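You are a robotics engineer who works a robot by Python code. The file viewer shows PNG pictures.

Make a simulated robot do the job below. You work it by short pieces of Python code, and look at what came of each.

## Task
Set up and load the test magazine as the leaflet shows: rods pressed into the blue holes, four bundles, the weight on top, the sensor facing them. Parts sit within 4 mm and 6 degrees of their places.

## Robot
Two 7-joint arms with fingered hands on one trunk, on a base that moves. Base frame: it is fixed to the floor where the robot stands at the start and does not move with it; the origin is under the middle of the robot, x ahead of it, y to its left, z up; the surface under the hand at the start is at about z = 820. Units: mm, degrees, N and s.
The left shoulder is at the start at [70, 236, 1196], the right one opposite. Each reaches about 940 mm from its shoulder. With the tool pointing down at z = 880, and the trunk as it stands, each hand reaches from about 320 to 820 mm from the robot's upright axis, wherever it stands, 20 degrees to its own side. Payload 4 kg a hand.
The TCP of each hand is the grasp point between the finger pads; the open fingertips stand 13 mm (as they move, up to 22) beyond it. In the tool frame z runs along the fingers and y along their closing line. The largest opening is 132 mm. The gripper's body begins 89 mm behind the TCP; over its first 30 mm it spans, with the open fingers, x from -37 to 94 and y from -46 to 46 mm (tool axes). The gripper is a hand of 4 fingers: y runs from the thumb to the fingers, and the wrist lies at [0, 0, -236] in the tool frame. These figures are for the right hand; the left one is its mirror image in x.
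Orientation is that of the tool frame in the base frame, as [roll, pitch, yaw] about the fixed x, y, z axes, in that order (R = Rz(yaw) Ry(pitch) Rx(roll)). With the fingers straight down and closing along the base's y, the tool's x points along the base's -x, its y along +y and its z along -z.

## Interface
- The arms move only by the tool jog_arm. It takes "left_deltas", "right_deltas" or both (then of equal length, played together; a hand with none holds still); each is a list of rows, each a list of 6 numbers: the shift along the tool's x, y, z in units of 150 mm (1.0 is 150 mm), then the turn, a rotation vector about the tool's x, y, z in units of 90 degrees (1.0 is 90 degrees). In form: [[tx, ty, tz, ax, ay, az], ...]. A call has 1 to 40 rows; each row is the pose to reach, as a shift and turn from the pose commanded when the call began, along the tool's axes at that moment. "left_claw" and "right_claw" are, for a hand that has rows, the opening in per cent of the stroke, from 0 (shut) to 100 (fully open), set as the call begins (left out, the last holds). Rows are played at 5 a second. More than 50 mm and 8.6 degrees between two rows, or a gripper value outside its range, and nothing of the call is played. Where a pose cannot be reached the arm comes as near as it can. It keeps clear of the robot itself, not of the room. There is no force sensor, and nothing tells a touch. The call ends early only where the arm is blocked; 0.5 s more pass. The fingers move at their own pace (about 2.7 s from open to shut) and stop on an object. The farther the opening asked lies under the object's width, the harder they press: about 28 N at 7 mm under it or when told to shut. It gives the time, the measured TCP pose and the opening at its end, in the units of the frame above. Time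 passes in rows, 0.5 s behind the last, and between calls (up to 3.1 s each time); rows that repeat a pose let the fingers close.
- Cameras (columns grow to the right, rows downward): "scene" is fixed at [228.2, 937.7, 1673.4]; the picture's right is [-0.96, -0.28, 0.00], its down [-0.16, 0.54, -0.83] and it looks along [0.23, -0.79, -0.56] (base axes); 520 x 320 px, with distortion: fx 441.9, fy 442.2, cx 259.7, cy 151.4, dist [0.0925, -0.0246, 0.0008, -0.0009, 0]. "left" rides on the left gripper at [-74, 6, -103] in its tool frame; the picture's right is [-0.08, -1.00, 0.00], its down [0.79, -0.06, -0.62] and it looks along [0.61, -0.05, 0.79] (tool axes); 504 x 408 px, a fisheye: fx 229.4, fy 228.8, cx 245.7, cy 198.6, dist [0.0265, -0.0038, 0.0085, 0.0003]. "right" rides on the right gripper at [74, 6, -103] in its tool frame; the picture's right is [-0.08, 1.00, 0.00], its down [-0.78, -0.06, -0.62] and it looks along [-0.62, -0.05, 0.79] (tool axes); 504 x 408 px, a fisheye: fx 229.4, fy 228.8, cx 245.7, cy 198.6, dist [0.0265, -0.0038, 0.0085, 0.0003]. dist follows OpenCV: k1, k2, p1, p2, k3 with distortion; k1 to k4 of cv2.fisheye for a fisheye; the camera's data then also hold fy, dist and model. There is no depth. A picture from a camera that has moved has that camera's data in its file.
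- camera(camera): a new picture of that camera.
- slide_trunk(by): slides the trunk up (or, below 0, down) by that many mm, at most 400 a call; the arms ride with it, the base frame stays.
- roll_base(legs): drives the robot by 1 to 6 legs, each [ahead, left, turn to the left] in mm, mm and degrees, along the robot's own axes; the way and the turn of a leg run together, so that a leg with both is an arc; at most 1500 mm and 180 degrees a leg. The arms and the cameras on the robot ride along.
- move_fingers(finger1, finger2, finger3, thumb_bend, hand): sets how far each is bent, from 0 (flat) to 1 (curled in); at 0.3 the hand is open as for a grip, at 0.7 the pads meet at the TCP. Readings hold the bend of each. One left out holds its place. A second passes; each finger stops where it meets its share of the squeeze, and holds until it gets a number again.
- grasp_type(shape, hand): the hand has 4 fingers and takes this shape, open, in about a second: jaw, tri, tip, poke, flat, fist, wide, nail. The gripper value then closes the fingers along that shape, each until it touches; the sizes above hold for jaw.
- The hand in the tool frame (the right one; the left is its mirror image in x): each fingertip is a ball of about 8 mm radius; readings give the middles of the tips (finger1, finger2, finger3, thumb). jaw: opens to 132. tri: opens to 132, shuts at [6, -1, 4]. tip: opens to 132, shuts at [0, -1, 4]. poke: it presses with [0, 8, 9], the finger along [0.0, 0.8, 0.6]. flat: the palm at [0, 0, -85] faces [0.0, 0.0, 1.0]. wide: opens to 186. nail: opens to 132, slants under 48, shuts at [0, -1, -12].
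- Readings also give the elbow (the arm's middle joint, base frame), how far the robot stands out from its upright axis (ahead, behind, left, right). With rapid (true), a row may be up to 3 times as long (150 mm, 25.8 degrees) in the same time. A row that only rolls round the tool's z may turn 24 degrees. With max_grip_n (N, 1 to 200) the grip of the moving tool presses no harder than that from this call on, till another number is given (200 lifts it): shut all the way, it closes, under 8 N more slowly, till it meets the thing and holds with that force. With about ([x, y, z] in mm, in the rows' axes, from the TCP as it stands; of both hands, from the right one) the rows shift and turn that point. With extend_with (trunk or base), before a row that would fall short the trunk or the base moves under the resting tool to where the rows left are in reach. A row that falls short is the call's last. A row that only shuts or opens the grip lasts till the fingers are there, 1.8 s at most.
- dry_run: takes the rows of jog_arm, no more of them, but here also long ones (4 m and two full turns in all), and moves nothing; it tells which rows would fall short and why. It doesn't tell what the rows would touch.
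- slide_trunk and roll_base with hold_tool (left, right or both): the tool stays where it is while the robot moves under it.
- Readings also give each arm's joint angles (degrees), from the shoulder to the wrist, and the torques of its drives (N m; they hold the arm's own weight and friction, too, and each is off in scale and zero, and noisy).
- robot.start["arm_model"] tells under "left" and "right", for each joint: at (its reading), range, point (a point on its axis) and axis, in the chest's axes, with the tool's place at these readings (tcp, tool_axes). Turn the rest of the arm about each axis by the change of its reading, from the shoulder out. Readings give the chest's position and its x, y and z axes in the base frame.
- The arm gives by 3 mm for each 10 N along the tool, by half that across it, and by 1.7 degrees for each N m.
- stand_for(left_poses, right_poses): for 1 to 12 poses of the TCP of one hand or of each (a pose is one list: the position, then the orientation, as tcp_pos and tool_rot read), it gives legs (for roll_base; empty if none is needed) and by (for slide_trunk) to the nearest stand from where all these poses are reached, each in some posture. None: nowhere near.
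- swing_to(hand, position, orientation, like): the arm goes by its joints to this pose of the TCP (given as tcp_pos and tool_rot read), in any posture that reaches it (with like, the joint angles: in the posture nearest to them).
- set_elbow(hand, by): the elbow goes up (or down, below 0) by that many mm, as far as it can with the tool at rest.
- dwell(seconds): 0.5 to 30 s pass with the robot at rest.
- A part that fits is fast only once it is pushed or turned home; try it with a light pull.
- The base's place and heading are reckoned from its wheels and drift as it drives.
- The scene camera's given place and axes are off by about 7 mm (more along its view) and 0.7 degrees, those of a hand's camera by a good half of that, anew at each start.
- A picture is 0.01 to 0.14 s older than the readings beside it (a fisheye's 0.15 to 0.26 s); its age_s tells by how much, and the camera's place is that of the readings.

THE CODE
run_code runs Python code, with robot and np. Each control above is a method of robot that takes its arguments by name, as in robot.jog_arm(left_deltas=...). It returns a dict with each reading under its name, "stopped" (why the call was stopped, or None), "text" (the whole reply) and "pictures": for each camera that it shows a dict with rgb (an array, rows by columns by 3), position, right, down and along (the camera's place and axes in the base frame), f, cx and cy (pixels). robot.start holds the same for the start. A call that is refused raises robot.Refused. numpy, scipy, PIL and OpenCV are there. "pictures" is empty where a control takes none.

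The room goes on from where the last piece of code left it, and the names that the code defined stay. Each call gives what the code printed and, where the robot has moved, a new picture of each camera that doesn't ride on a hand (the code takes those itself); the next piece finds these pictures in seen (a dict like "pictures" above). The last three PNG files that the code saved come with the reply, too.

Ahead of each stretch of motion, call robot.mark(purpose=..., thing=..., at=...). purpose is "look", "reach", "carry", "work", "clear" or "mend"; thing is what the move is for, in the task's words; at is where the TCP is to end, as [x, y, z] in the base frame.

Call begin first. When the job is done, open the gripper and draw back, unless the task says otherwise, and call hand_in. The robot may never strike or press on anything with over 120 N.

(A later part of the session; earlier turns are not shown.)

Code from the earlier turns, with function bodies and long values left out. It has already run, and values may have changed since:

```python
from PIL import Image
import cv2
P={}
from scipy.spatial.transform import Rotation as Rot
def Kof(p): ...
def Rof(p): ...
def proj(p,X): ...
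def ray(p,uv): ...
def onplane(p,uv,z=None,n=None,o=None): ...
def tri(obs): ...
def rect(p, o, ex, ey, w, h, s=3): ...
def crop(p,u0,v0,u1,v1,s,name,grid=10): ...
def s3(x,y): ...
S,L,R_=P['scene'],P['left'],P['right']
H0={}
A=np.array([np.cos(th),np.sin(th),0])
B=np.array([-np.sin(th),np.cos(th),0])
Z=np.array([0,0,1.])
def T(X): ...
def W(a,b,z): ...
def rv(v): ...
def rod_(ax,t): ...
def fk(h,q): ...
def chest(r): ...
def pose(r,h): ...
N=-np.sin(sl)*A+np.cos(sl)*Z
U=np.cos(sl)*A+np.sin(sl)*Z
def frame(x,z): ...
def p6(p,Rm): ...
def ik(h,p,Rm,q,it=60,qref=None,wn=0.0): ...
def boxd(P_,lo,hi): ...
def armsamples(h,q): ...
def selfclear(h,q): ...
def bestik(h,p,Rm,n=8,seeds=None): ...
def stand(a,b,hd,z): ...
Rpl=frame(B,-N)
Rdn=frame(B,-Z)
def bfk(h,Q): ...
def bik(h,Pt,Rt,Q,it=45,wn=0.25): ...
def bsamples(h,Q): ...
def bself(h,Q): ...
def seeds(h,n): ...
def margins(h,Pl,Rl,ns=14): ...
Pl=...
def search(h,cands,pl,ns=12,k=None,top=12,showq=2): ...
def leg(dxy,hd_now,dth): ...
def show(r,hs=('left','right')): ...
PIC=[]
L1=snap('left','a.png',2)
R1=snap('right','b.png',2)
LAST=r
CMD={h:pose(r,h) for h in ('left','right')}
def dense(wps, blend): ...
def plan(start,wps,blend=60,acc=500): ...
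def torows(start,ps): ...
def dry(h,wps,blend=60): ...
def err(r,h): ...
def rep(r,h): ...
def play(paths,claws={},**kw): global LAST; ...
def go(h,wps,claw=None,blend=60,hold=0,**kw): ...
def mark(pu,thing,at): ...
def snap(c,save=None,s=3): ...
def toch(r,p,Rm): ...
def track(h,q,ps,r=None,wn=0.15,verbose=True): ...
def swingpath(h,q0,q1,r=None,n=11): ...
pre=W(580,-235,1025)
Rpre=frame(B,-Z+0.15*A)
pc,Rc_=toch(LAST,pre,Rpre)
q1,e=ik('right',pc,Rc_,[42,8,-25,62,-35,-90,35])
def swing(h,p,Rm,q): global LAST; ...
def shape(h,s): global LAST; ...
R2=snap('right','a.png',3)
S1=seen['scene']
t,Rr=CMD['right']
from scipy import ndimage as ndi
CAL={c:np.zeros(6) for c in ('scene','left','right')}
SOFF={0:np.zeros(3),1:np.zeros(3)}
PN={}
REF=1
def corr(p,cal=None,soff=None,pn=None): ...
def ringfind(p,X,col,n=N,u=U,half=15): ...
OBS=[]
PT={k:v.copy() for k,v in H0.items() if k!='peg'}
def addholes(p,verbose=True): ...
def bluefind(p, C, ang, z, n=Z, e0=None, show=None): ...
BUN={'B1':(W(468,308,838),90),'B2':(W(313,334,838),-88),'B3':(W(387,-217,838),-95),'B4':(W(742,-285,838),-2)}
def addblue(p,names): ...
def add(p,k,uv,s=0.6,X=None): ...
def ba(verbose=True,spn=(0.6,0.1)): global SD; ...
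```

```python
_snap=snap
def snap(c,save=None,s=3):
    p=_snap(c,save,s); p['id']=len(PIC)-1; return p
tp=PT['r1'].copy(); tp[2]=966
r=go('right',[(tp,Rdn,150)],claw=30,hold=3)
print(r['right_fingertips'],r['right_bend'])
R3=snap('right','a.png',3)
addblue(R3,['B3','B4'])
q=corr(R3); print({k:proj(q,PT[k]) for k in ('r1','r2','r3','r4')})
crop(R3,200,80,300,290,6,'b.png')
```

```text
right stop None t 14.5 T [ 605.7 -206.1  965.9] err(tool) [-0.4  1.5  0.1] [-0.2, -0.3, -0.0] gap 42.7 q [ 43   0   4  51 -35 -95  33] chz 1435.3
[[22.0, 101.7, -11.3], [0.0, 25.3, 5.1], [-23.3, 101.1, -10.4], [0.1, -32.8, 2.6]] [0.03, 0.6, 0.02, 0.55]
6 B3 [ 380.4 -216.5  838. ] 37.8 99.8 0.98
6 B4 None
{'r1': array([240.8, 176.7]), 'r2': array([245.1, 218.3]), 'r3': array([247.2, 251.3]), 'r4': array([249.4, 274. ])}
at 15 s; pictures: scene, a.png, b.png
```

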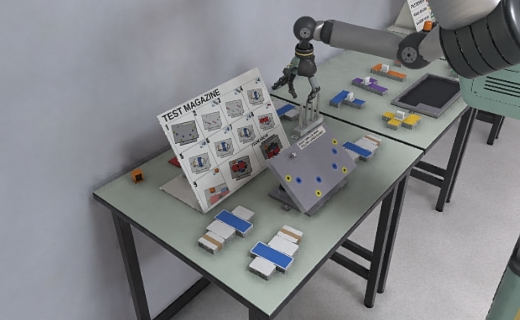

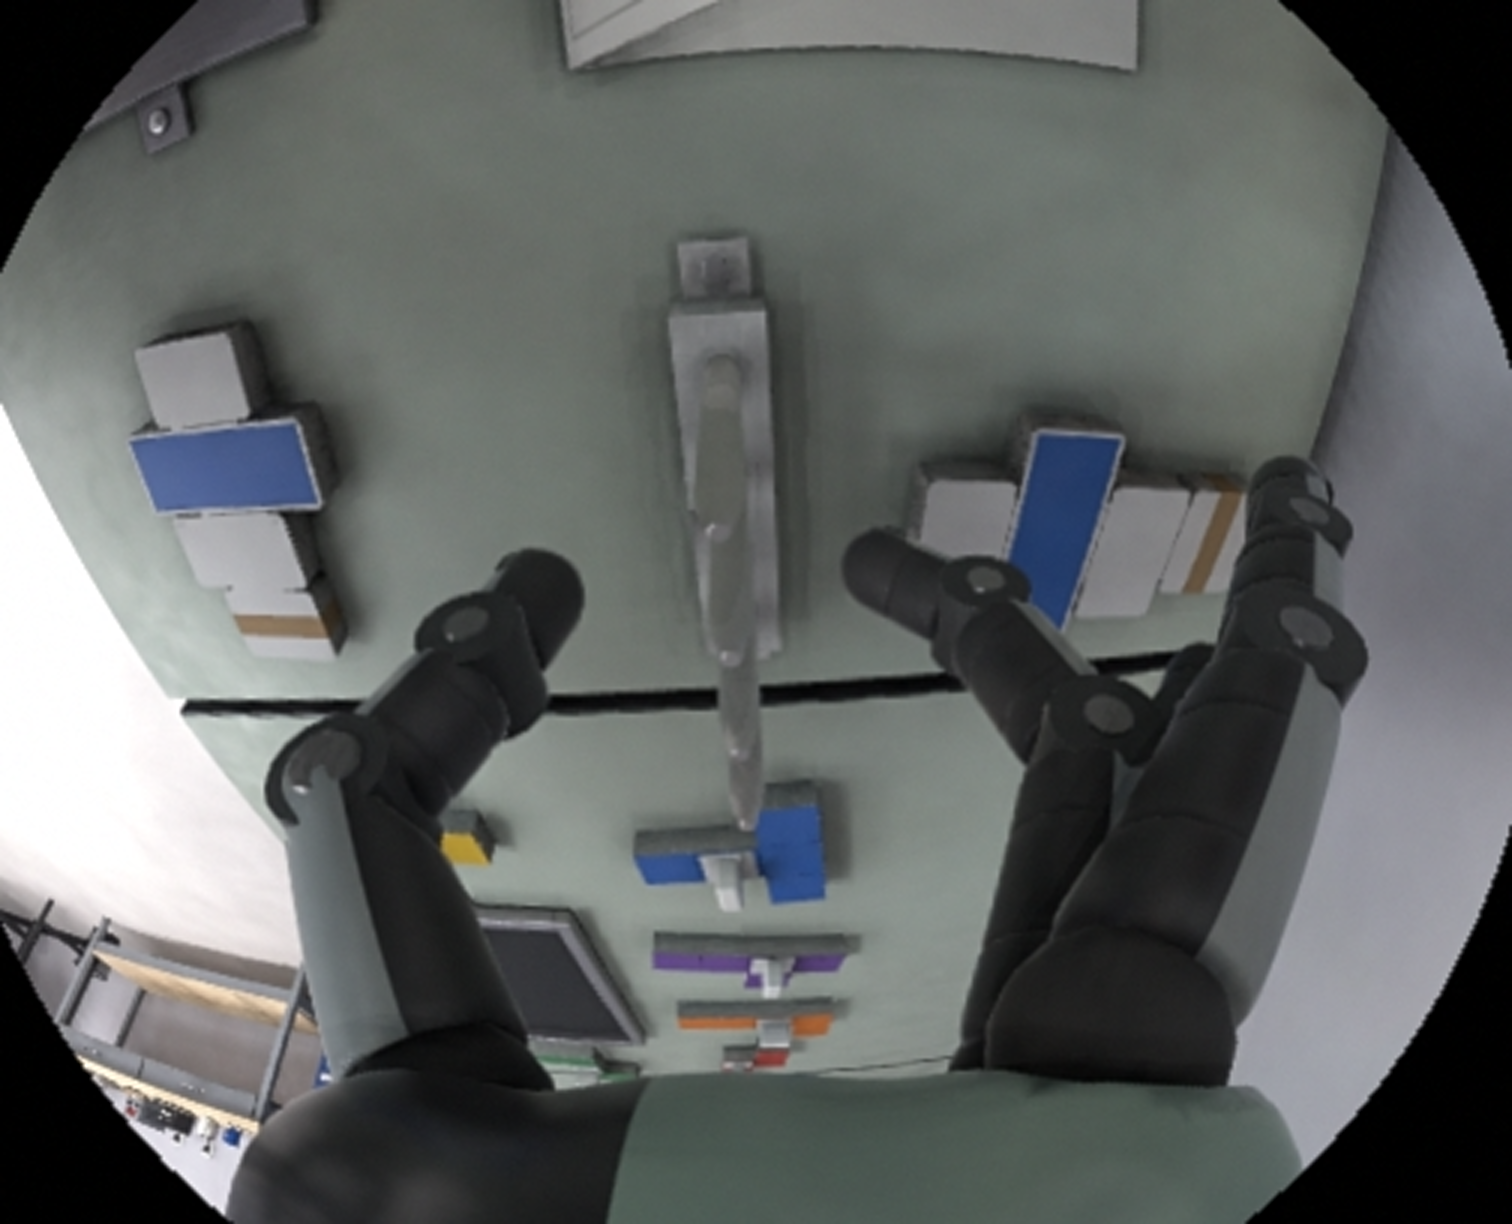

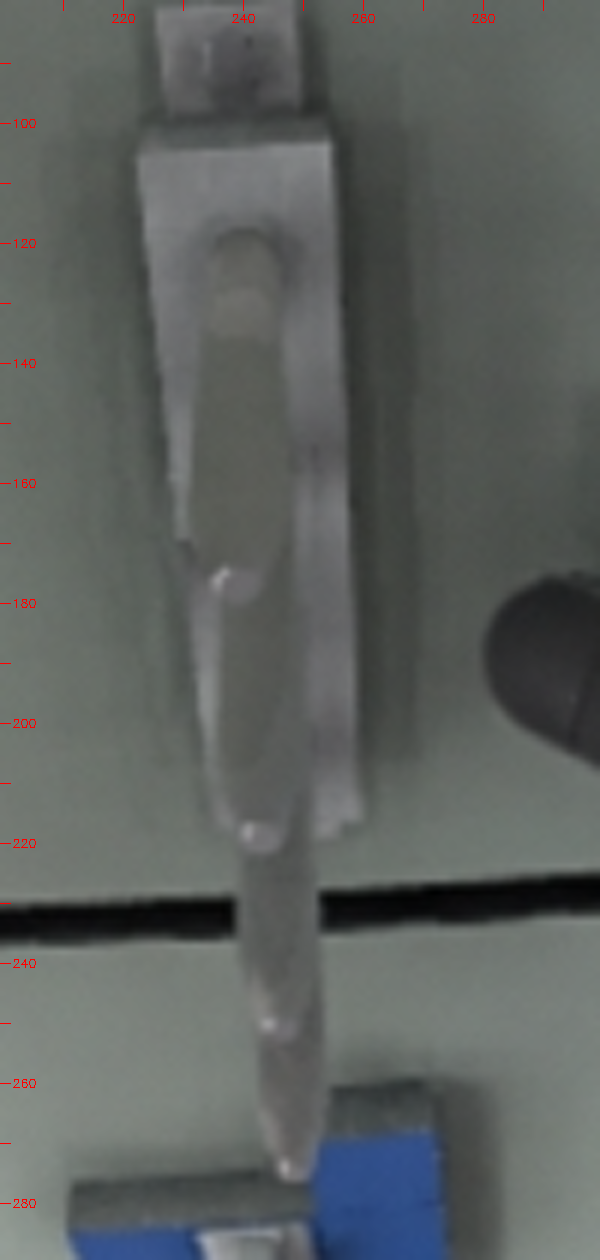

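```python
for k,uv in [('r1',(238.2,177.0)),('r2',(242.8,219)),('r3',(245.7,250.5)),('r4',(248.5,274.2))]: add(R3,k,uv,0.4)
ba()
for k in ('r1','r2','r3','r4'): print(k,T(PT[k]),SD[k])
def intool(p,uv,x=None,y=None,z=None):
    q=corr(p); t,Rr=pose(p['r'],p['cam']); i=[j for j,v in enumerate((x,y,z)) if v is not None][0]; v=(x,y,z)[i]
    X=onplane(q,uv,n=Rr[:,i],o=t+Rr[:,i]*v); return Rr.T@(X-t)
for n,uv,x in [('f2 tip',(878,565),0),('f2 dip',(985,578),10),('f2 pip',(1110,713),11),('th tip',(540,590),0),('th ip',(465,624),11),('th mcp',(325,757),12),('f1 tip',(1288,495),23),('f1 dip',(1310,510),33),('f1 pip',(1306,627),34)]:
    print(n,intool(R3,s3(*uv),x=x))
print('open')
for n,uv,x in [('f2 tip',(1095,555),0),('f2 dip',(1135,587),10),('th tip',(373,605),0),('th ip',(335,632),11),('th mcp',(325,757),12)]:
    print(n,intool(R2,s3(*uv),x=x))
for p in (R2,R3):
    t,Rr=pose(p['r'],'right'); q=corr(p); print(Rr.T@(q['position']-t), Rr.T@(PT['r1']-t))
print('base of rod1',T(onplane(corr(R3),(240.2,122.7),n=B,o=PT['r1'])),T(tri([(corr(R3),(240.2,122.7)),(corr(R2),(237.5,87.3)),(corr(R_),(233,157))])[0]))
```

```text
scene [0.1, 1.68, 11.67, 0.24, -0.02, 0.28] [4.03, 3.87, 5.45, 0.17, 0.17, 0.24]
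left [1.75, 2.41, -3.75, 0.04, 0.42, 0.01] [1.57, 1.78, 1.72, 0.18, 0.18, 0.16]
right [1.49, -3.28, 0.67, 0.55, 0.56, 0.32] [1.32, 1.67, 1.65, 0.15, 0.13, 0.16]
stands {0: [2.35, -2.45, 0.1]}
rms {0: 0.35, 1: 0.28, 2: 0.37, 3: 0.45, 4: 0.55, 5: 0.25, 6: 0.24}
bad []
r1 [ 603.4 -205.5  947.1] [1.2 1.2 2.2]
r2 [ 603.3 -241.3  946.8] [1.2 1.2 2.1]
r3 [ 602.7 -277.5  946.5] [1.2 1.6 2.3]
r4 [ 602.4 -313.4  946.2] [1.1 1.4 2.1]
f2 tip [ 0.  28.7  4.2]
f2 dip [ 10.   42.7 -15.3]
f2 pip [ 11.   50.8 -47.5]
th tip [  0.  -36.9   3.6]
th ip [ 11.  -41.9 -19.7]
th mcp [ 12.  -55.1 -48.9]
f1 tip [ 23.  103.4 -13.4]
f1 dip [ 33.   86.1 -34.5]
f1 pip [ 34.   64.  -59.2]
open
f2 tip [ 0.  75.   5.1]
f2 dip [ 10.   69.3 -18.7]
th tip [  0.  -75.3   4.9]
th ip [ 11.  -68.4 -17.6]
th mcp [ 12.  -55.3 -47.2]
[  76.1    6.9 -100.8] [30.2 10.6 80.5]
[  75.6    6.3 -101.9] [ 0.7 -2.4 18.8]
base of rod1 [ 604.  -205.5  843.6] [ 604.4 -206.3  843.6]
at 15 s; pictures: none, as the robot has not moved
```

```python
def rel(h,d,ang=(0,0,0)):
    p,Rm=CMD[h]; return p+Rm@np.asarray(d,float), Rm@rv(np.radians(ang))
def grip(h,claw,n=1,**kw): return play({h:[CMD[h]]*n},{h:claw},**kw)
p_,R__=rel('right',[0.6,-0.6,45])
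r=go('right',[(p_,R__,120)],claw=20)
r=grip('right',0); print(r['right_fingertips'],r['right_bend'])
R4=snap('right','a.png',3); crop(R4,190,100,300,290,6,'b.png')
```

```text
right stop None t 15.8 T [ 603.7 -205.3  920.7] err(tool) [-0.2  0.1  0.3] [-0.2, -0.3, -0.0] gap 27.4 q [ 43   1  -1  43 -32 -86  32] chz 1435.3
right stop None t 17.9 T [ 603.6 -205.1  920.7] err(tool) [-0.   0.   0.3] [0.0, 0.2, -0.1] gap 7.1 q [ 44   1   0  43 -32 -87  31] chz 1435.3
[[23.6, 87.4, 0.2], [0.0, 10.5, 5.3], [-22.4, 84.8, 0.5], [0.1, -13.6, 3.8]] [0.16, 0.68, 0.17, 0.68]
at 18 s; pictures: scene, a.png, b.png
```

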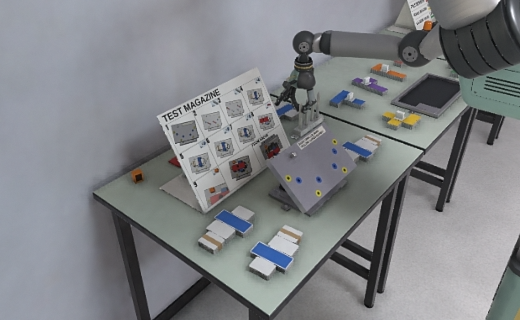

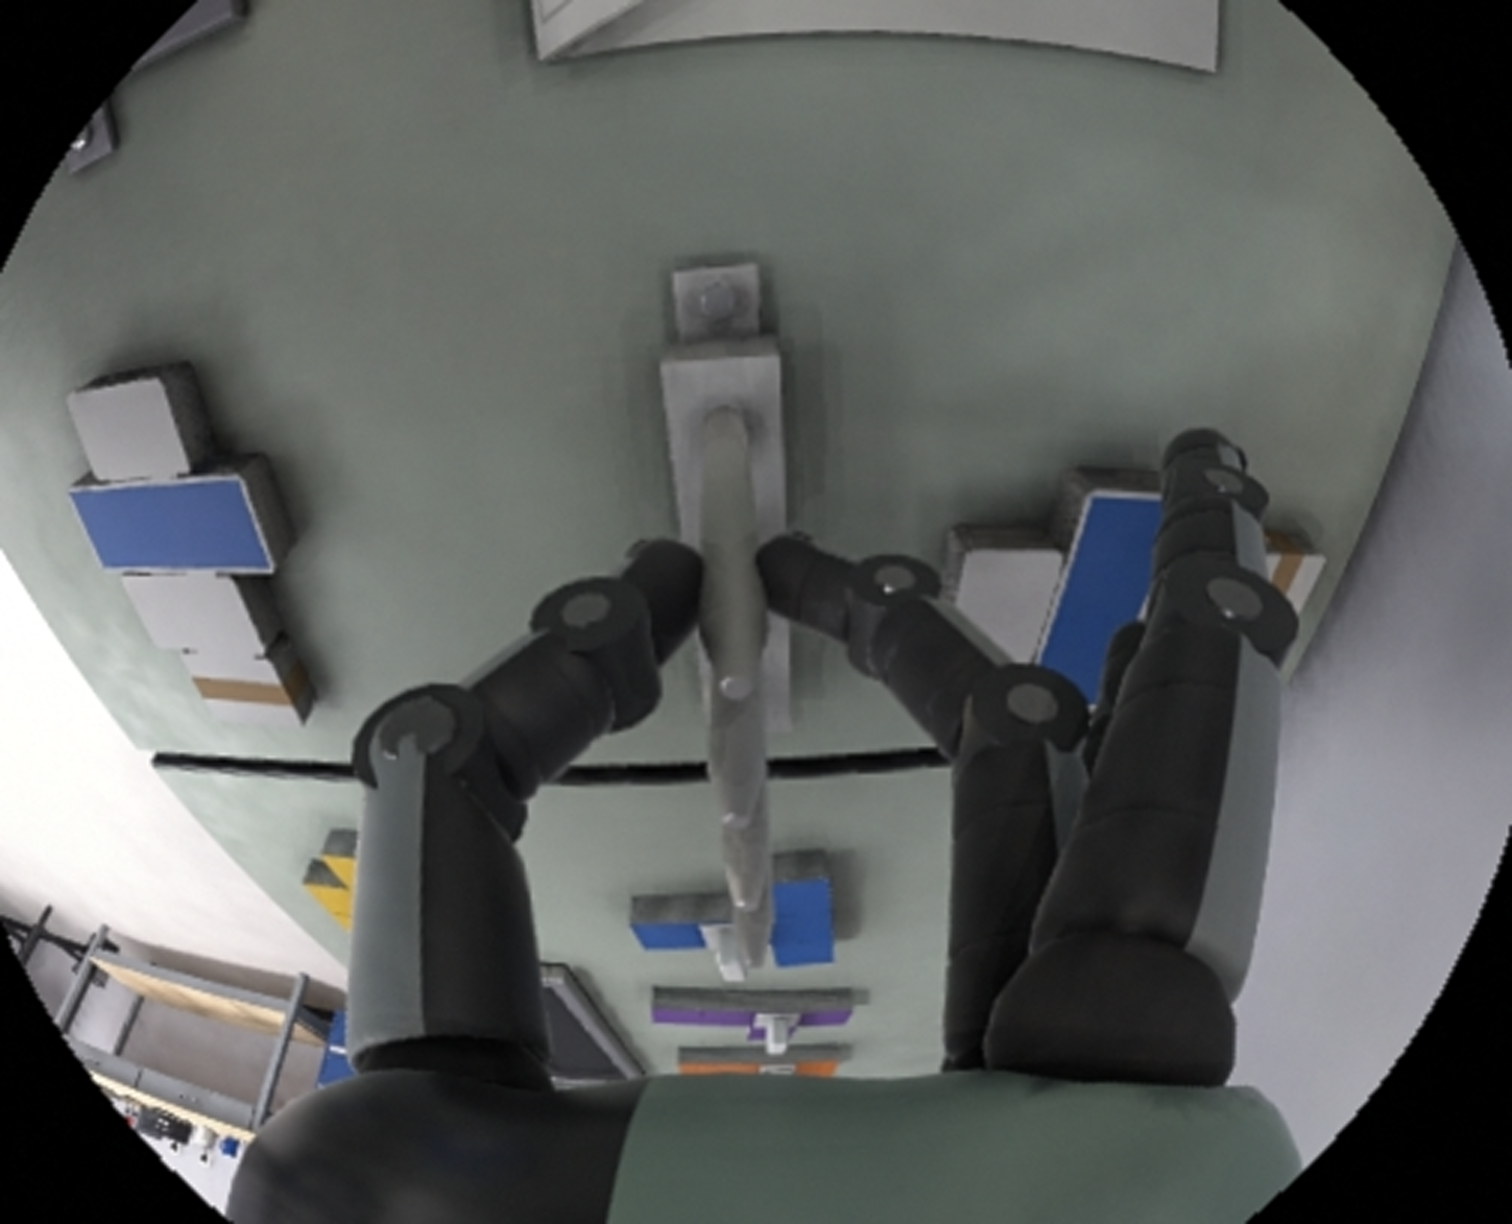

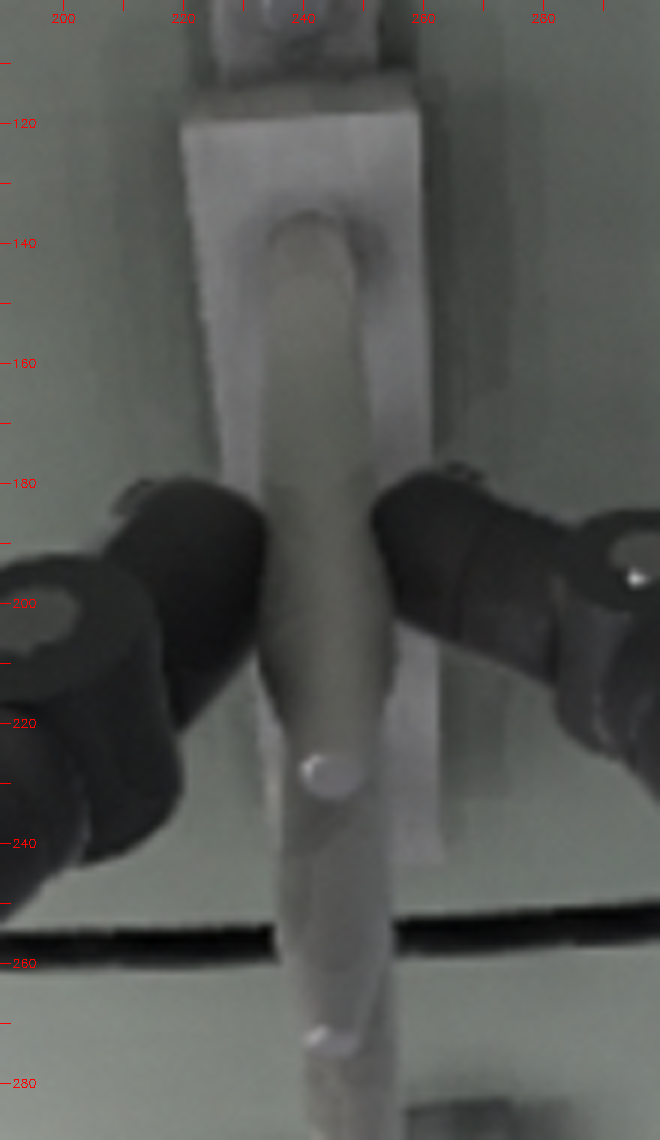

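```python
add(R4,'r2',(244.5,272.5),0.5); addblue(R4,['B3'])
def platefit():
    global N,U,BX,PO,Rpl
    ks=['yA','bA','yB','bB','bC','yC','bD','yD']; X=np.array([PT[k] for k in ks]); c=X.mean(0)
    n=np.linalg.svd(X-c)[2][2]; N=n*np.sign(n[2]); bx=(PT['yA']-PT['yD'])+(PT['bA']-PT['bD'])+(PT['yB']-PT['yC'])+(PT['bB']-PT['bC']); bx-=N*(bx@N); BX=bx/np.linalg.norm(bx); U=np.cross(BX,N)
    PO=(PT['bA']+PT['bD'])/2; PO=PO-N*((PO-c)@N); Rpl=frame(BX,-N)
    print('N',T(N).round(4).tolist(),'slope',np.degrees(np.arccos(N[2])).round(2),'BX',T(BX).round(4).tolist(),'PO',T(PO))
    print({k:Pl(PT[k]).round(2).tolist() for k in ks})
def Pl(X): X=np.asarray(X)-PO; return np.stack([X@BX,X@U,X@N],-1)
def PW(x,u,n): return PO+x*BX+u*U+n*N
platefit()
def carry_wps(hole,hh=135):
    p0,R0=CMD['right']; b=T(p0)[1]
    return [(p0+Z*45,R0,110,14),(W(480,min(b,-205)+15,1045),frame(B,-Z+0.2*A),240,90),(W(330,-100,1060),frame(B,-N-0.2*Z),240,90),(hole+N*hh+U*1.5,Rpl,200)]
wps=carry_wps(PT['bC'])
ps=plan(CMD['right'],wps); print(len(ps))
for p,Rm in ps: print(T(p).astype(int),'tip',T(p+Rm[:,2]*98).astype(int),Pl(p+Rm[:,2]*98).astype(int))
dry('right',wps+[(PT['bC']+N*70,Rpl)])
```

```text
7 B3 [ 380.9 -216.7  838. ] 37.9 100.2 0.98
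N [-0.6468, 0.0061, 0.7627] slope 40.3 BX [0.0079, 1.0, -0.0013] PO [377.3  41.3 921.6]
{'yA': [117.59, 21.8, 0.07], 'bA': [92.0, 0.06, -0.03], 'yB': [62.22, -62.07, -0.01], 'bB': [30.13, -34.46, -0.05], 'bC': [-53.61, -34.35, -0.03], 'yC': [-77.76, -62.06, 0.07], 'bD': [-92.0, -0.06, 0.0], 'yD': [-117.59, 21.82, -0.02]}
15
[ 603 -205  930] tip [ 603 -205  832] [-244  116 -215]
[ 603 -205  952] tip [ 603 -205  854] [-244  130 -199]
[ 593 -203  972] tip [ 595 -203  874] [-243  136 -178]
[ 563 -200  991] tip [ 569 -200  894] [-239  130 -146]
[ 526 -195 1014] tip [ 538 -195  917] [-235  121 -109]
[ 490 -186 1032] tip [ 508 -186  936] [-226  111  -74]
[ 454 -172 1045] tip [ 480 -172  950] [-213   98  -46]
[ 421 -154 1050] tip [ 455 -155  958] [-195   84  -23]
[ 388 -135 1054] tip [ 430 -135  965] [-176   69   -2]
[ 356 -114 1055] tip [ 405 -115  970] [-156   54   18]
[ 327  -90 1049] tip [381 -90 968] [-132   34   31]
[ 304  -65 1037] tip [362 -65 958] [-107   13   36]
[ 284  -38 1020] tip [345 -38 943] [-80  -9  37]
[ 269  -18 1007] tip [332 -18 932] [-60 -27  36]
[ 264  -11 1003] tip [327 -11 928] [-53 -32  36]
17 every row is in reach
right fingertips at the last pose, as now bent (base frame): [[347.0, -135.0, 1009.0], [287.0, -135.0, 956.0], [327.0, -177.0, 1007.0], [269.0, -127.0, 942.0]]
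at 18 s; pictures: scene
```

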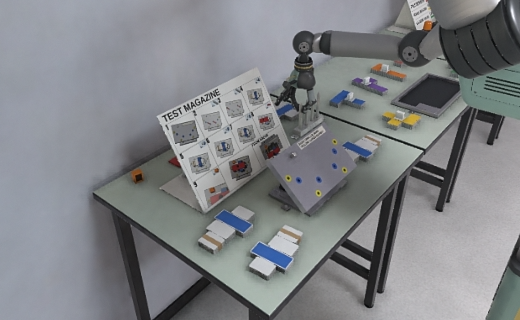

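```python
def carry_wps(hole,hh=135):
    p0,R0=CMD['right']; b=T(p0)[1]
    return [(p0+Z*55,R0,110,16),(W(480,b*0.5-95,1065),frame(B,-Z+0.2*A),240,90),(W(320,-100,1075),frame(B,-N-0.2*Z),240,90),(hole+N*hh,Rpl,200)]
mark('carry','rod',PT['bC']+N*78)
r=go('right',carry_wps(PT['bC']),hold=1)
R5=snap('right','a.png',3); print(r['right_fingertips']); addholes(R5); crop(R5,170,60,310,250,6,'b.png')
```

```text
right stop None t 23.2 T [ 265.4  -11.7 1001.6] err(tool) [-0.4  1.   1.9] [0.3, 0.18, 0.21] gap 7.5 q [  28   25  -84  128  -35 -106  120] chz 1434.9
[[23.7, 77.7, 3.9], [0.0, 10.5, 5.3], [-23.1, 88.3, -1.1], [-0.1, -11.8, 3.1]]
8 right [('yB', np.float64(18.8), np.float64(1.0), np.True_), ('bB', np.float64(18.7), np.float64(0.99), np.True_), ('bC', np.float64(18.8), np.float64(0.98), np.True_), ('yC', np.float64(18.8), np.float64(0.99), np.True_), ('bD', np.float64(18.8), np.float64(0.99), np.True_), ('yD', np.float64(19.0), np.float64(0.98), np.True_)]
at 23 s; pictures: scene, a.png, b.png
```

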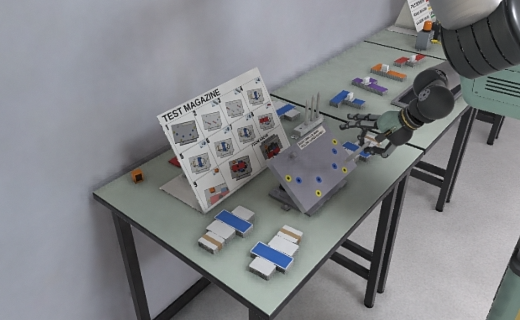

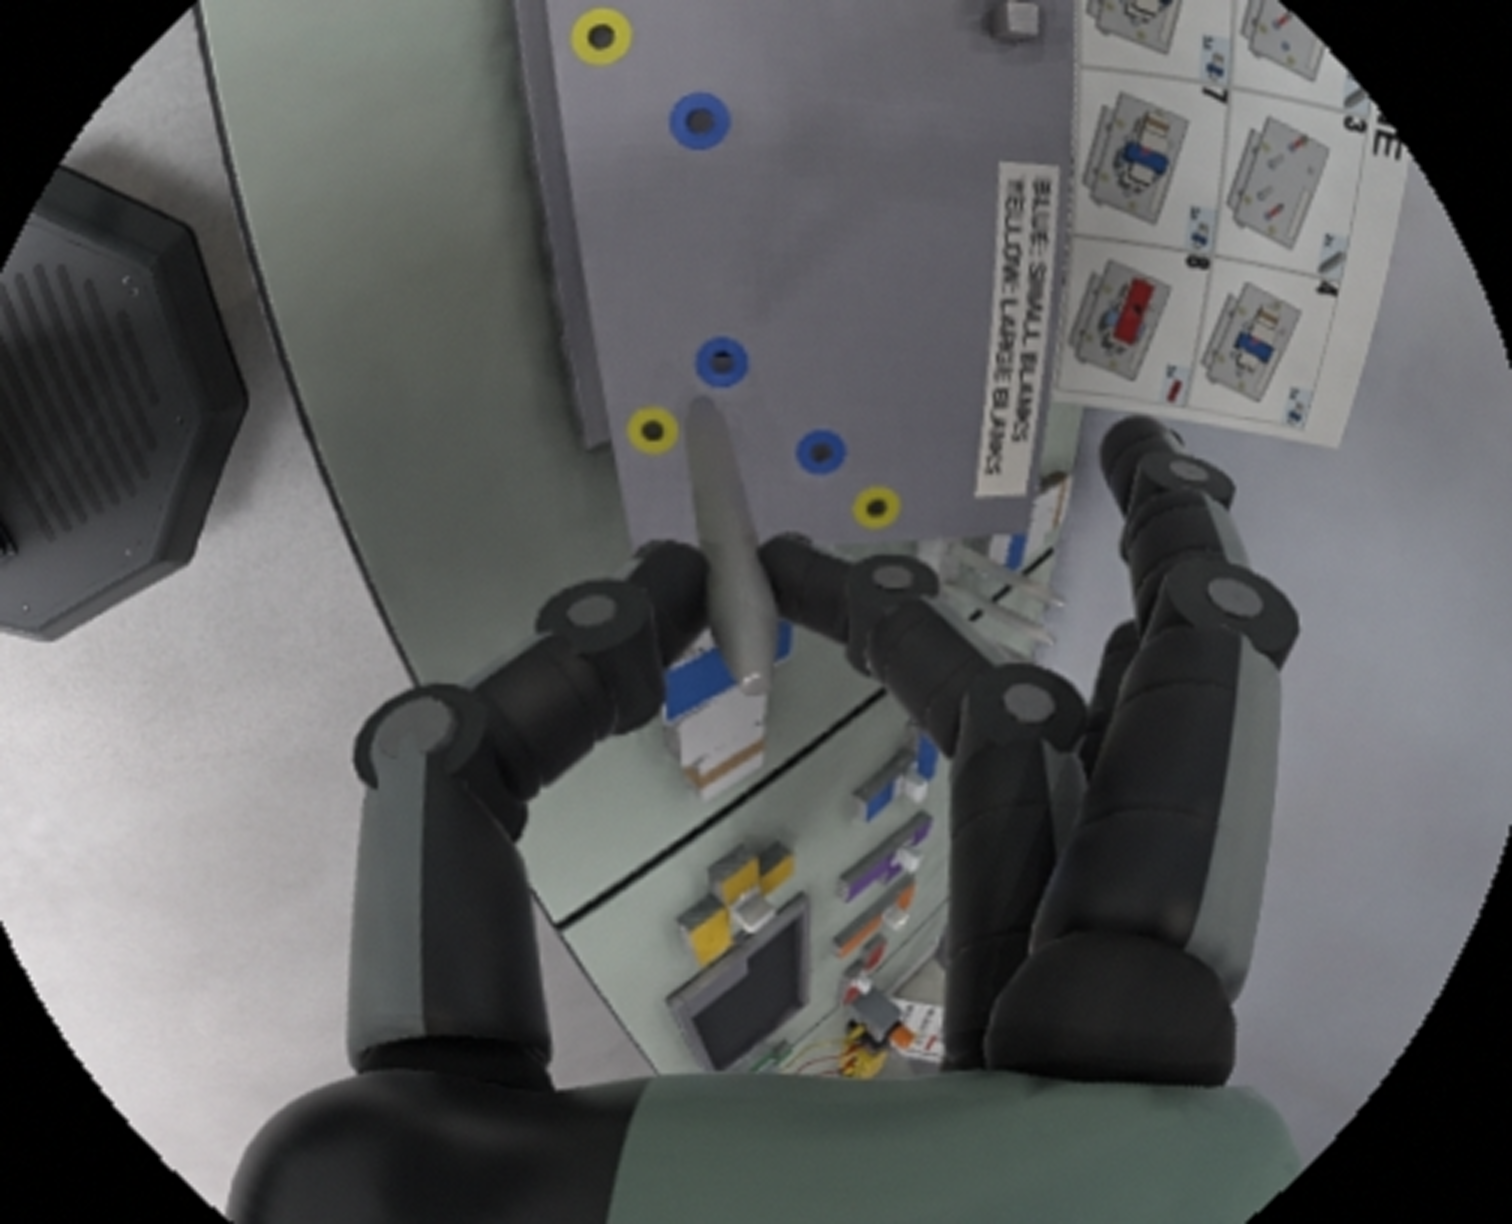

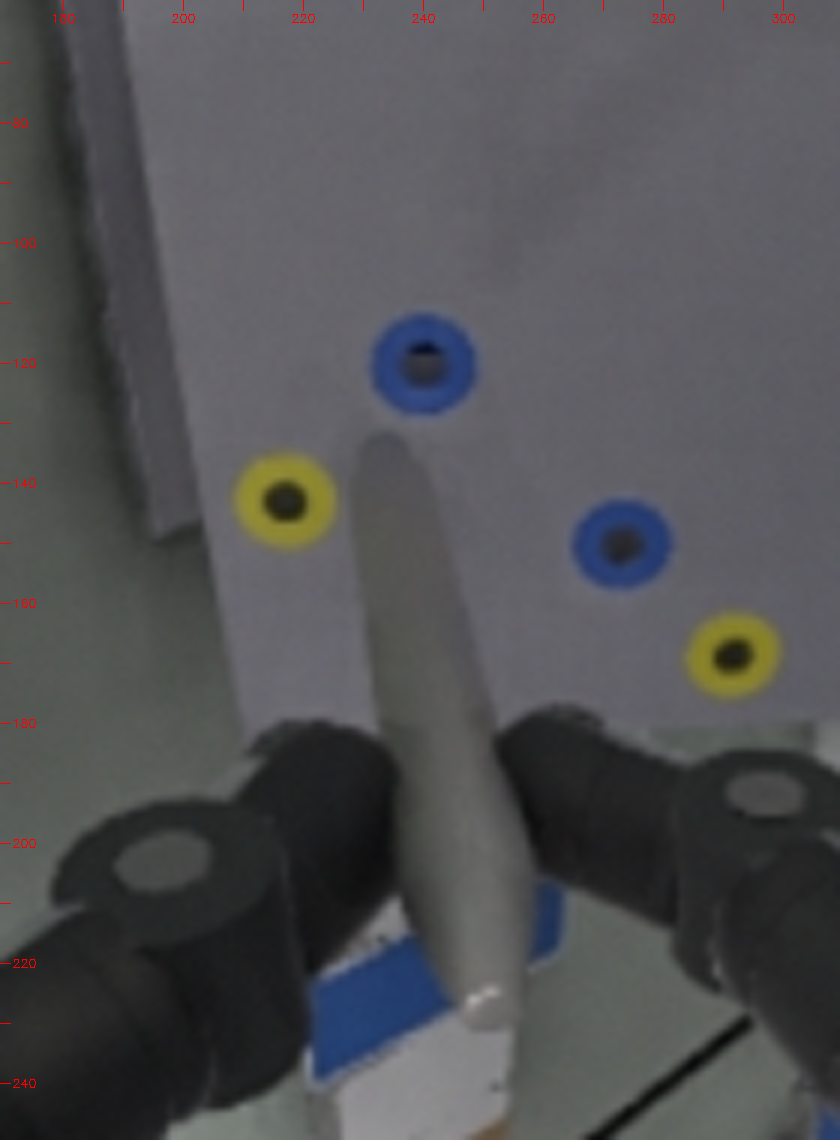

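```python
R6=snap('right'); print(R6['position']-R5['position'],R6['age_s'])
OBS[:]=[o for o in OBS if o[0]!=R5['id']]
addholes(R6); ba(); platefit()
def ecrop(p,u0,v0,u1,v1,s,name,gain=3,marks=None,sat=2.0):
    a=p['rgb'][v0:v1,u0:u1].astype(float); g=a.mean(2,keepdims=True); a=g+(a-g)*sat; a=np.clip((a-np.median(g))*gain+128,0,255).astype(np.uint8)
    q=dict(p); q['rgb']=p['rgb'].copy(); q['rgb'][v0:v1,u0:u1]=a; im=crop(q,u0,v0,u1,v1,s,name,grid=5)
    if marks is not None:
        for u,v in np.asarray(marks).reshape(-1,2): cv2.circle(im,(int((u-u0+0.5)*s),int((v-v0+0.5)*s)),1,(255,0,0),-1)
        Image.fromarray(im).save(name)
ecrop(R6,210,105,270,185,14,'a.png',gain=4)
ecrop(R6,220,175,275,240,14,'b.png',gain=2)
S2=seen['scene']; crop(S2,320,95,400,165,12,'c.png')
```

```text
[0. 0. 0.] 0.245
9 right [('yB', np.float64(18.8), np.float64(1.0), np.True_), ('bB', np.float64(18.8), np.float64(0.99), np.True_), ('bC', np.float64(18.9), np.float64(0.97), np.True_), ('yC', np.float64(18.8), np.float64(0.99), np.True_), ('bD', np.float64(18.8), np.float64(0.98), np.True_), ('yD', np.float64(19.0), np.float64(0.98), np.True_)]
scene [0.46, 2.59, 8.37, 0.15, -0.05, 0.24] [3.87, 3.69, 4.69, 0.16, 0.16, 0.21]
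left [1.3, 2.19, -2.66, 0.03, 0.4, -0.08] [1.48, 1.73, 1.43, 0.17, 0.16, 0.14]
right [0.9, -4.94, 1.49, 0.57, 0.66, 0.28] [0.97, 1.17, 1.48, 0.15, 0.1, 0.13]
stands {0: [2.83, -1.37, 0.09]}
rms {0: 0.37, 1: 0.3, 2: 0.37, 3: 0.46, 4: 0.57, 5: 0.24, 6: 0.26, 7: 0.32, 9: 0.18}
bad []
N [-0.6466, 0.0047, 0.7628] slope 40.29 BX [0.0071, 1.0, -0.0001] PO [376.1  42.6 919.4]
{'yA': [117.86, 21.83, 0.05], 'bA': [92.19, 0.05, -0.05], 'yB': [62.3, -62.17, 0.01], 'bB': [30.23, -34.42, -0.02], 'bC': [-53.87, -34.37, 0.01], 'yC': [-77.99, -62.29, 0.03], 'bD': [-92.19, -0.05, -0.07], 'yD': [-117.96, 22.0, 0.04]}
at 23 s; pictures: a.png, b.png, c.png
```

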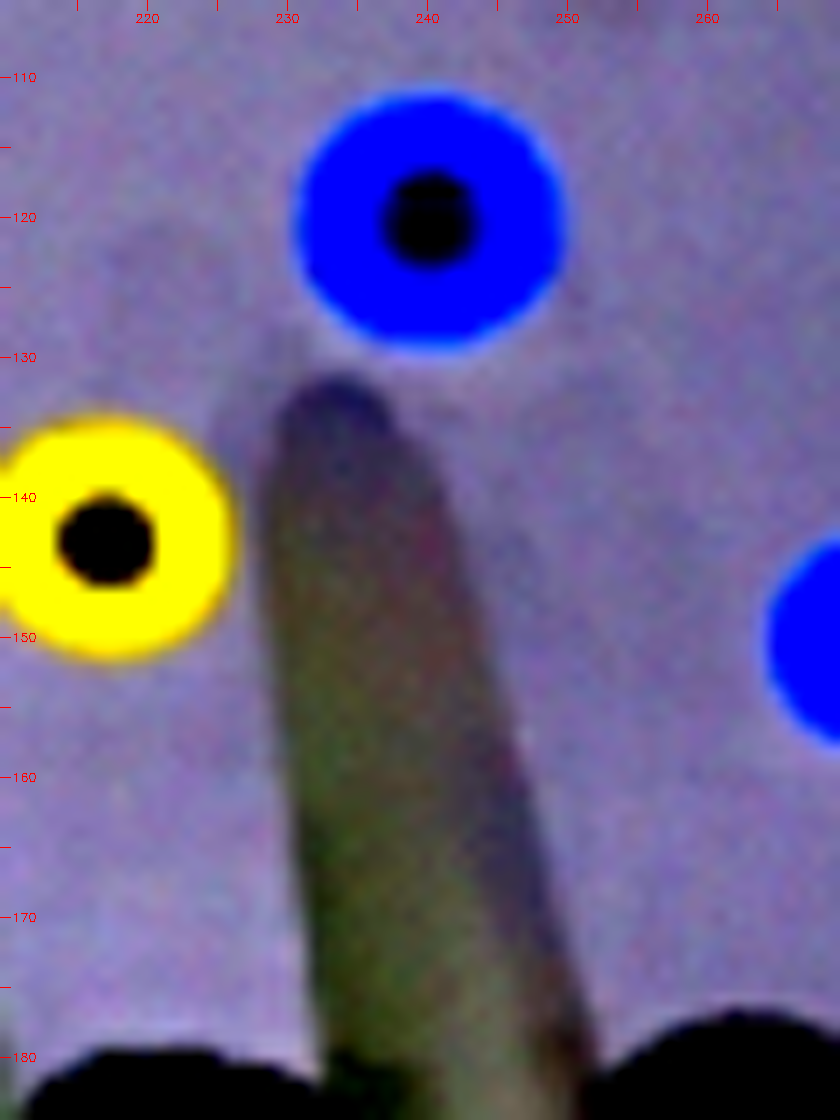

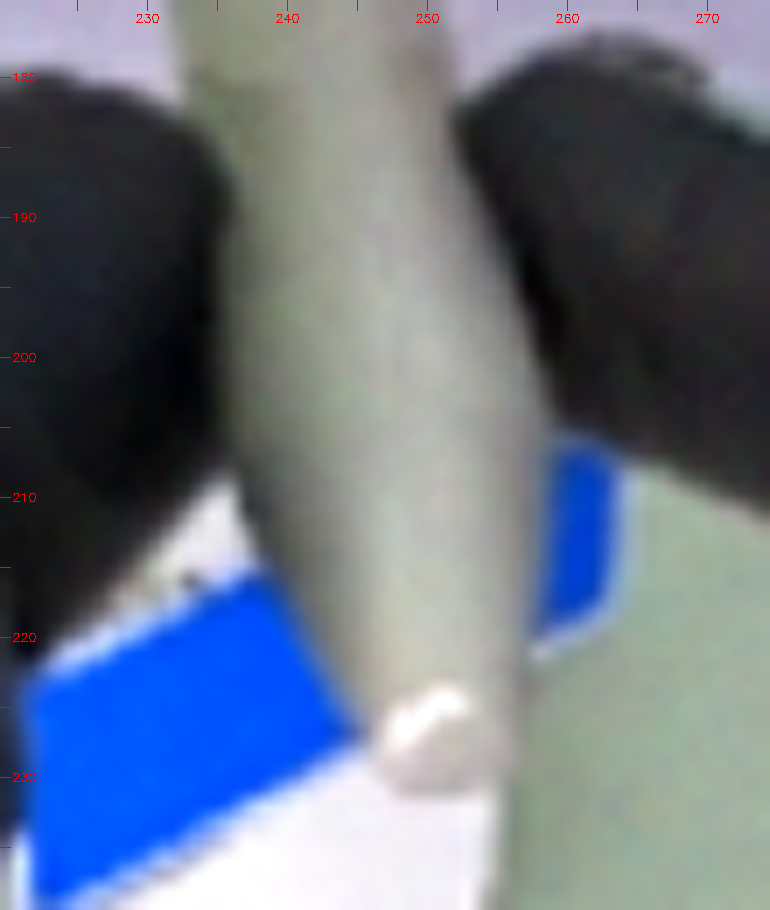

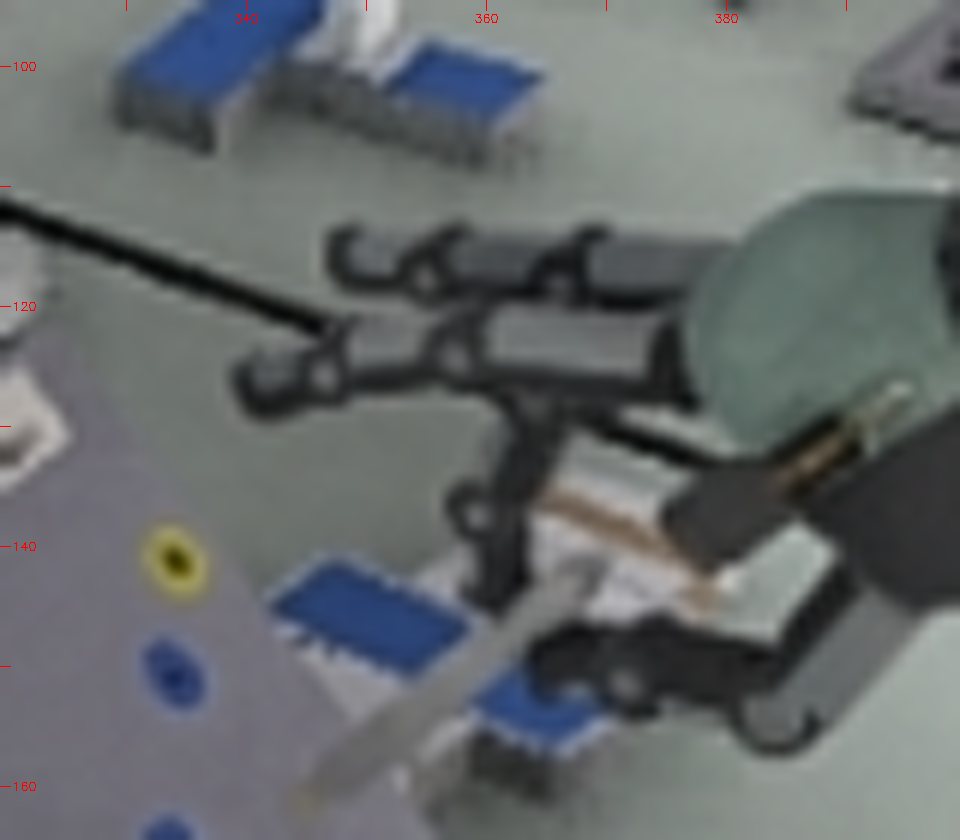

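```python
def camtool(p):
    # picture as seen in the tool frame, from mean mount + calibration
    h=p['cam']; ps=[];Rs=[]
    for q in PIC:
        if q['cam']==h and 'r' in q and h+'_tcp_pos' in q['r']:
            t,Rr=pose(q['r'],h); ps.append(Rr.T@(q['position']-t)); Rs.append(Rr.T@Rof(q).T)
    pos=np.mean(ps,0); Rm=Rot.from_matrix(Rs).mean().as_matrix(); d=CAL[h]
    pos=pos+Rm@d[:3]; Rm=Rm@rv(np.radians(d[3:])); q=dict(p); q['position']=pos; q['right'],q['down'],q['along']=Rm.T; return q
def toolpose(p):
    # tool pose that goes with the fitted camera pose of this picture
    q=corr(p); c=camtool(p); Rw=Rof(q).T@Rof(c); return q['position']-Rw@c['position'],Rw
ct=camtool(R6); print(ct['position'])
for n,uv in [('top R4',(244.7,228.7)),('top R6',(250.3,227.8)),('sh R4',(241,141.7)),('sh R6',(234.7,141.3)),('pin R6',(233.5,135.2))]:
    print(n,onplane(ct,uv,n=np.array([1.,0,0]),o=np.array([0.3,0,0])))
t,Rr=toolpose(R4); print('rack', Rr.T@(PT['r1']-t), Rr.T@(PT['r1']-Z*103.5-t))
def edges(p,rows,c0,c1,hw0,hw1):
    lab=cv2.cvtColor(p['rgb'],cv2.COLOR_RGB2LAB).astype(float); out=[]
    for v in rows:
        f=(v-rows[0])/(rows[-1]-rows[0]); c=c0+(c1-c0)*f; hw=hw0+(hw1-hw0)*f
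        prof=lab[v-1:v+2].mean(0); g=np.linalg.norm(np.gradient(prof,axis=0)*[1,1.5,1.5],axis=1); e=[]
        for s in (-1,1):
            u0=int(round(c+s*hw)); i=u0-2+np.argmax(g[u0-2:u0+3]); d=(g[i-1]-g[i+1])/(2*(g[i-1]-2*g[i]+g[i+1])+1e-9); e.append(i+np.clip(d,-1,1))
        out.append((v,e[0],e[1]))
    return np.array(out)
E=edges(R6,list(range(143,176,2)),235,241.3,7,9.3); print(E.T.round(1))
for v,a,b in E[::3]:
    X=onplane(ct,((a+b)/2,v),n=np.array([1.,0,0]),o=np.array([0.3,0,0])); d=np.linalg.norm(X-ct['position'])
    print(X,round(2*d*np.sin(np.arccos(ray(ct,(a,v))@ray(ct,(b,v)))/2),2))
t,Rr=toolpose(R6); print('tool in plate',Pl(t),'hole in tool',Rr.T@(PT['bC']-t),'N in tool',(Rr.T@N).round(4).tolist(), 'cmd',Pl(CMD['right'][0]),'read',Pl(pose(LAST,'right')[0]))
Image.fromarray(rect(corr(R6),PT['bB']+BX*15+U*15,-BX,-U,30,30,20)).save('a.png')
```

```text
[  77.4    6.2 -100.3]
top R4 [  0.3   0.9 -23. ]
top R6 [  0.3   3.6 -22.7]
sh R4 [ 0.3 -1.4 80. ]
sh R6 [ 0.3 -6.8 81.9]
pin R6 [ 0.3 -8.3 96.5]
rack [  0.7  -2.  -24.3] [ 0.4 -1.9 79.2]
[[143.  145.  147.  149.  151.  153.  155.  157.  159.  161.  163.  165.  167.  169.  171.  173.  175. ]
 [225.4 225.  227.  228.2 228.6 228.8 229.  229.2 229.4 229.9 230.2 230.3 230.5 230.9 231.2 231.3 231.5]
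 [242.4 242.9 243.7 244.2 244.8 245.1 245.9 246.2 246.6 247.4 247.9 248.3 248.8 249.2 250.  250.4 251.1]]
[ 0.3 -7.3 78.4] 14.3
[ 0.3 -5.1 65.9] 12.72
[ 0.3 -3.9 55. ] 12.69
[ 0.3 -2.8 45.2] 12.49
[ 0.3 -2.  36.3] 12.47
[ 0.3 -1.2 28.3] 12.41
tool in plate [-55.1 -31.4 135.7] hole in tool [  1.3  -2.4 135.8] N in tool [-0.0008, -0.0038, -1.0] cmd [-54.7 -32.1 135.9] read [-55.1 -31.  134.1]
at 23 s; pictures: a.png
```

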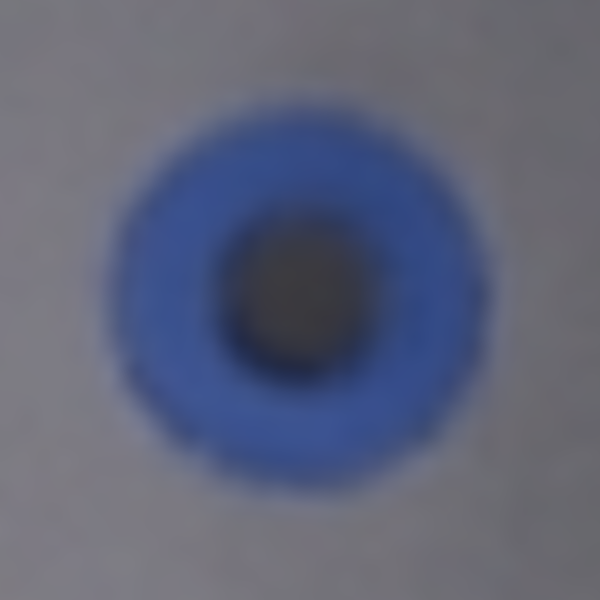

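```python
def rodpose(tip,d,X,xdir=None):
    # tool pose that puts the tool-frame point tip at X with tool-frame direction d along -N
    F=frame([1,0,0],d); Rm=frame(BX if xdir is None else xdir,-N)@F.T; return X-Rm@np.asarray(tip,float),Rm
def cmdfor(h,pic,target):
    # command that brings the tool from its pose as fitted in pic to target
    t,Rr=toolpose(pic); c,Rc_=pic['cmd']; dR=Rr.T@target[1]; return c+(target[0]-t),Rc_@dR
tip=np.array([0.7,-8.3,95.5]); dd=np.array([0.004,-0.099,0.995])
tg=cmdfor('right',R6,rodpose(tip,dd,PT['bC']+N*4))
dry('right',[(tg[0],tg[1],100),(tg[0]-N*25,tg[1],50)])
r=go('right',[(tg[0]+N*10,tg[1],100,8),(tg[0],tg[1],40)],hold=1)
R7=snap('right'); L7=snap('left'); addholes(R7)
ecrop(R7,200,105,280,190,12,'a.png',gain=3)
u=proj(corr(L7),PT['bC']).astype(int); ecrop(L7,u[0]-40,u[1]-40,u[0]+40,u[1]+40,12,'b.png',gain=2,sat=1)
print(r['right_fingertips'])
```

```text
7 every row is in reach
right fingertips at the last pose, as now bent (base frame): [[333.0, -128.0, 1007.0], [282.0, -131.0, 958.0], [318.0, -172.0, 1018.0], [266.0, -124.0, 944.0]]
right stop None t 24.5 T [283.9 -10.8 971.8] err(tool) [-0.3 -0.   0.7] [0.2, 0.05, 0.35] gap 7.4 q [  39   22  -97  121  -42 -104  138] chz 1434.9
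10 right [('yB', np.float64(17.7), np.float64(0.88), np.True_), ('bB', np.float64(18.4), np.float64(0.98), np.True_), ('bC', np.float64(14.1), np.float64(0.67), np.False_), ('yC', np.float64(18.5), np.float64(1.0), np.True_), ('bD', np.float64(18.5), np.float64(0.99), np.True_), ('yD', np.float64(13.6), np.float64(0.6), np.False_)]
[[23.7, 77.7, 3.9], [0.0, 10.5, 5.3], [-23.1, 88.3, -1.1], [-0.1, -11.8, 3.1]]
at 25 s; pictures: scene, a.png, b.png
```

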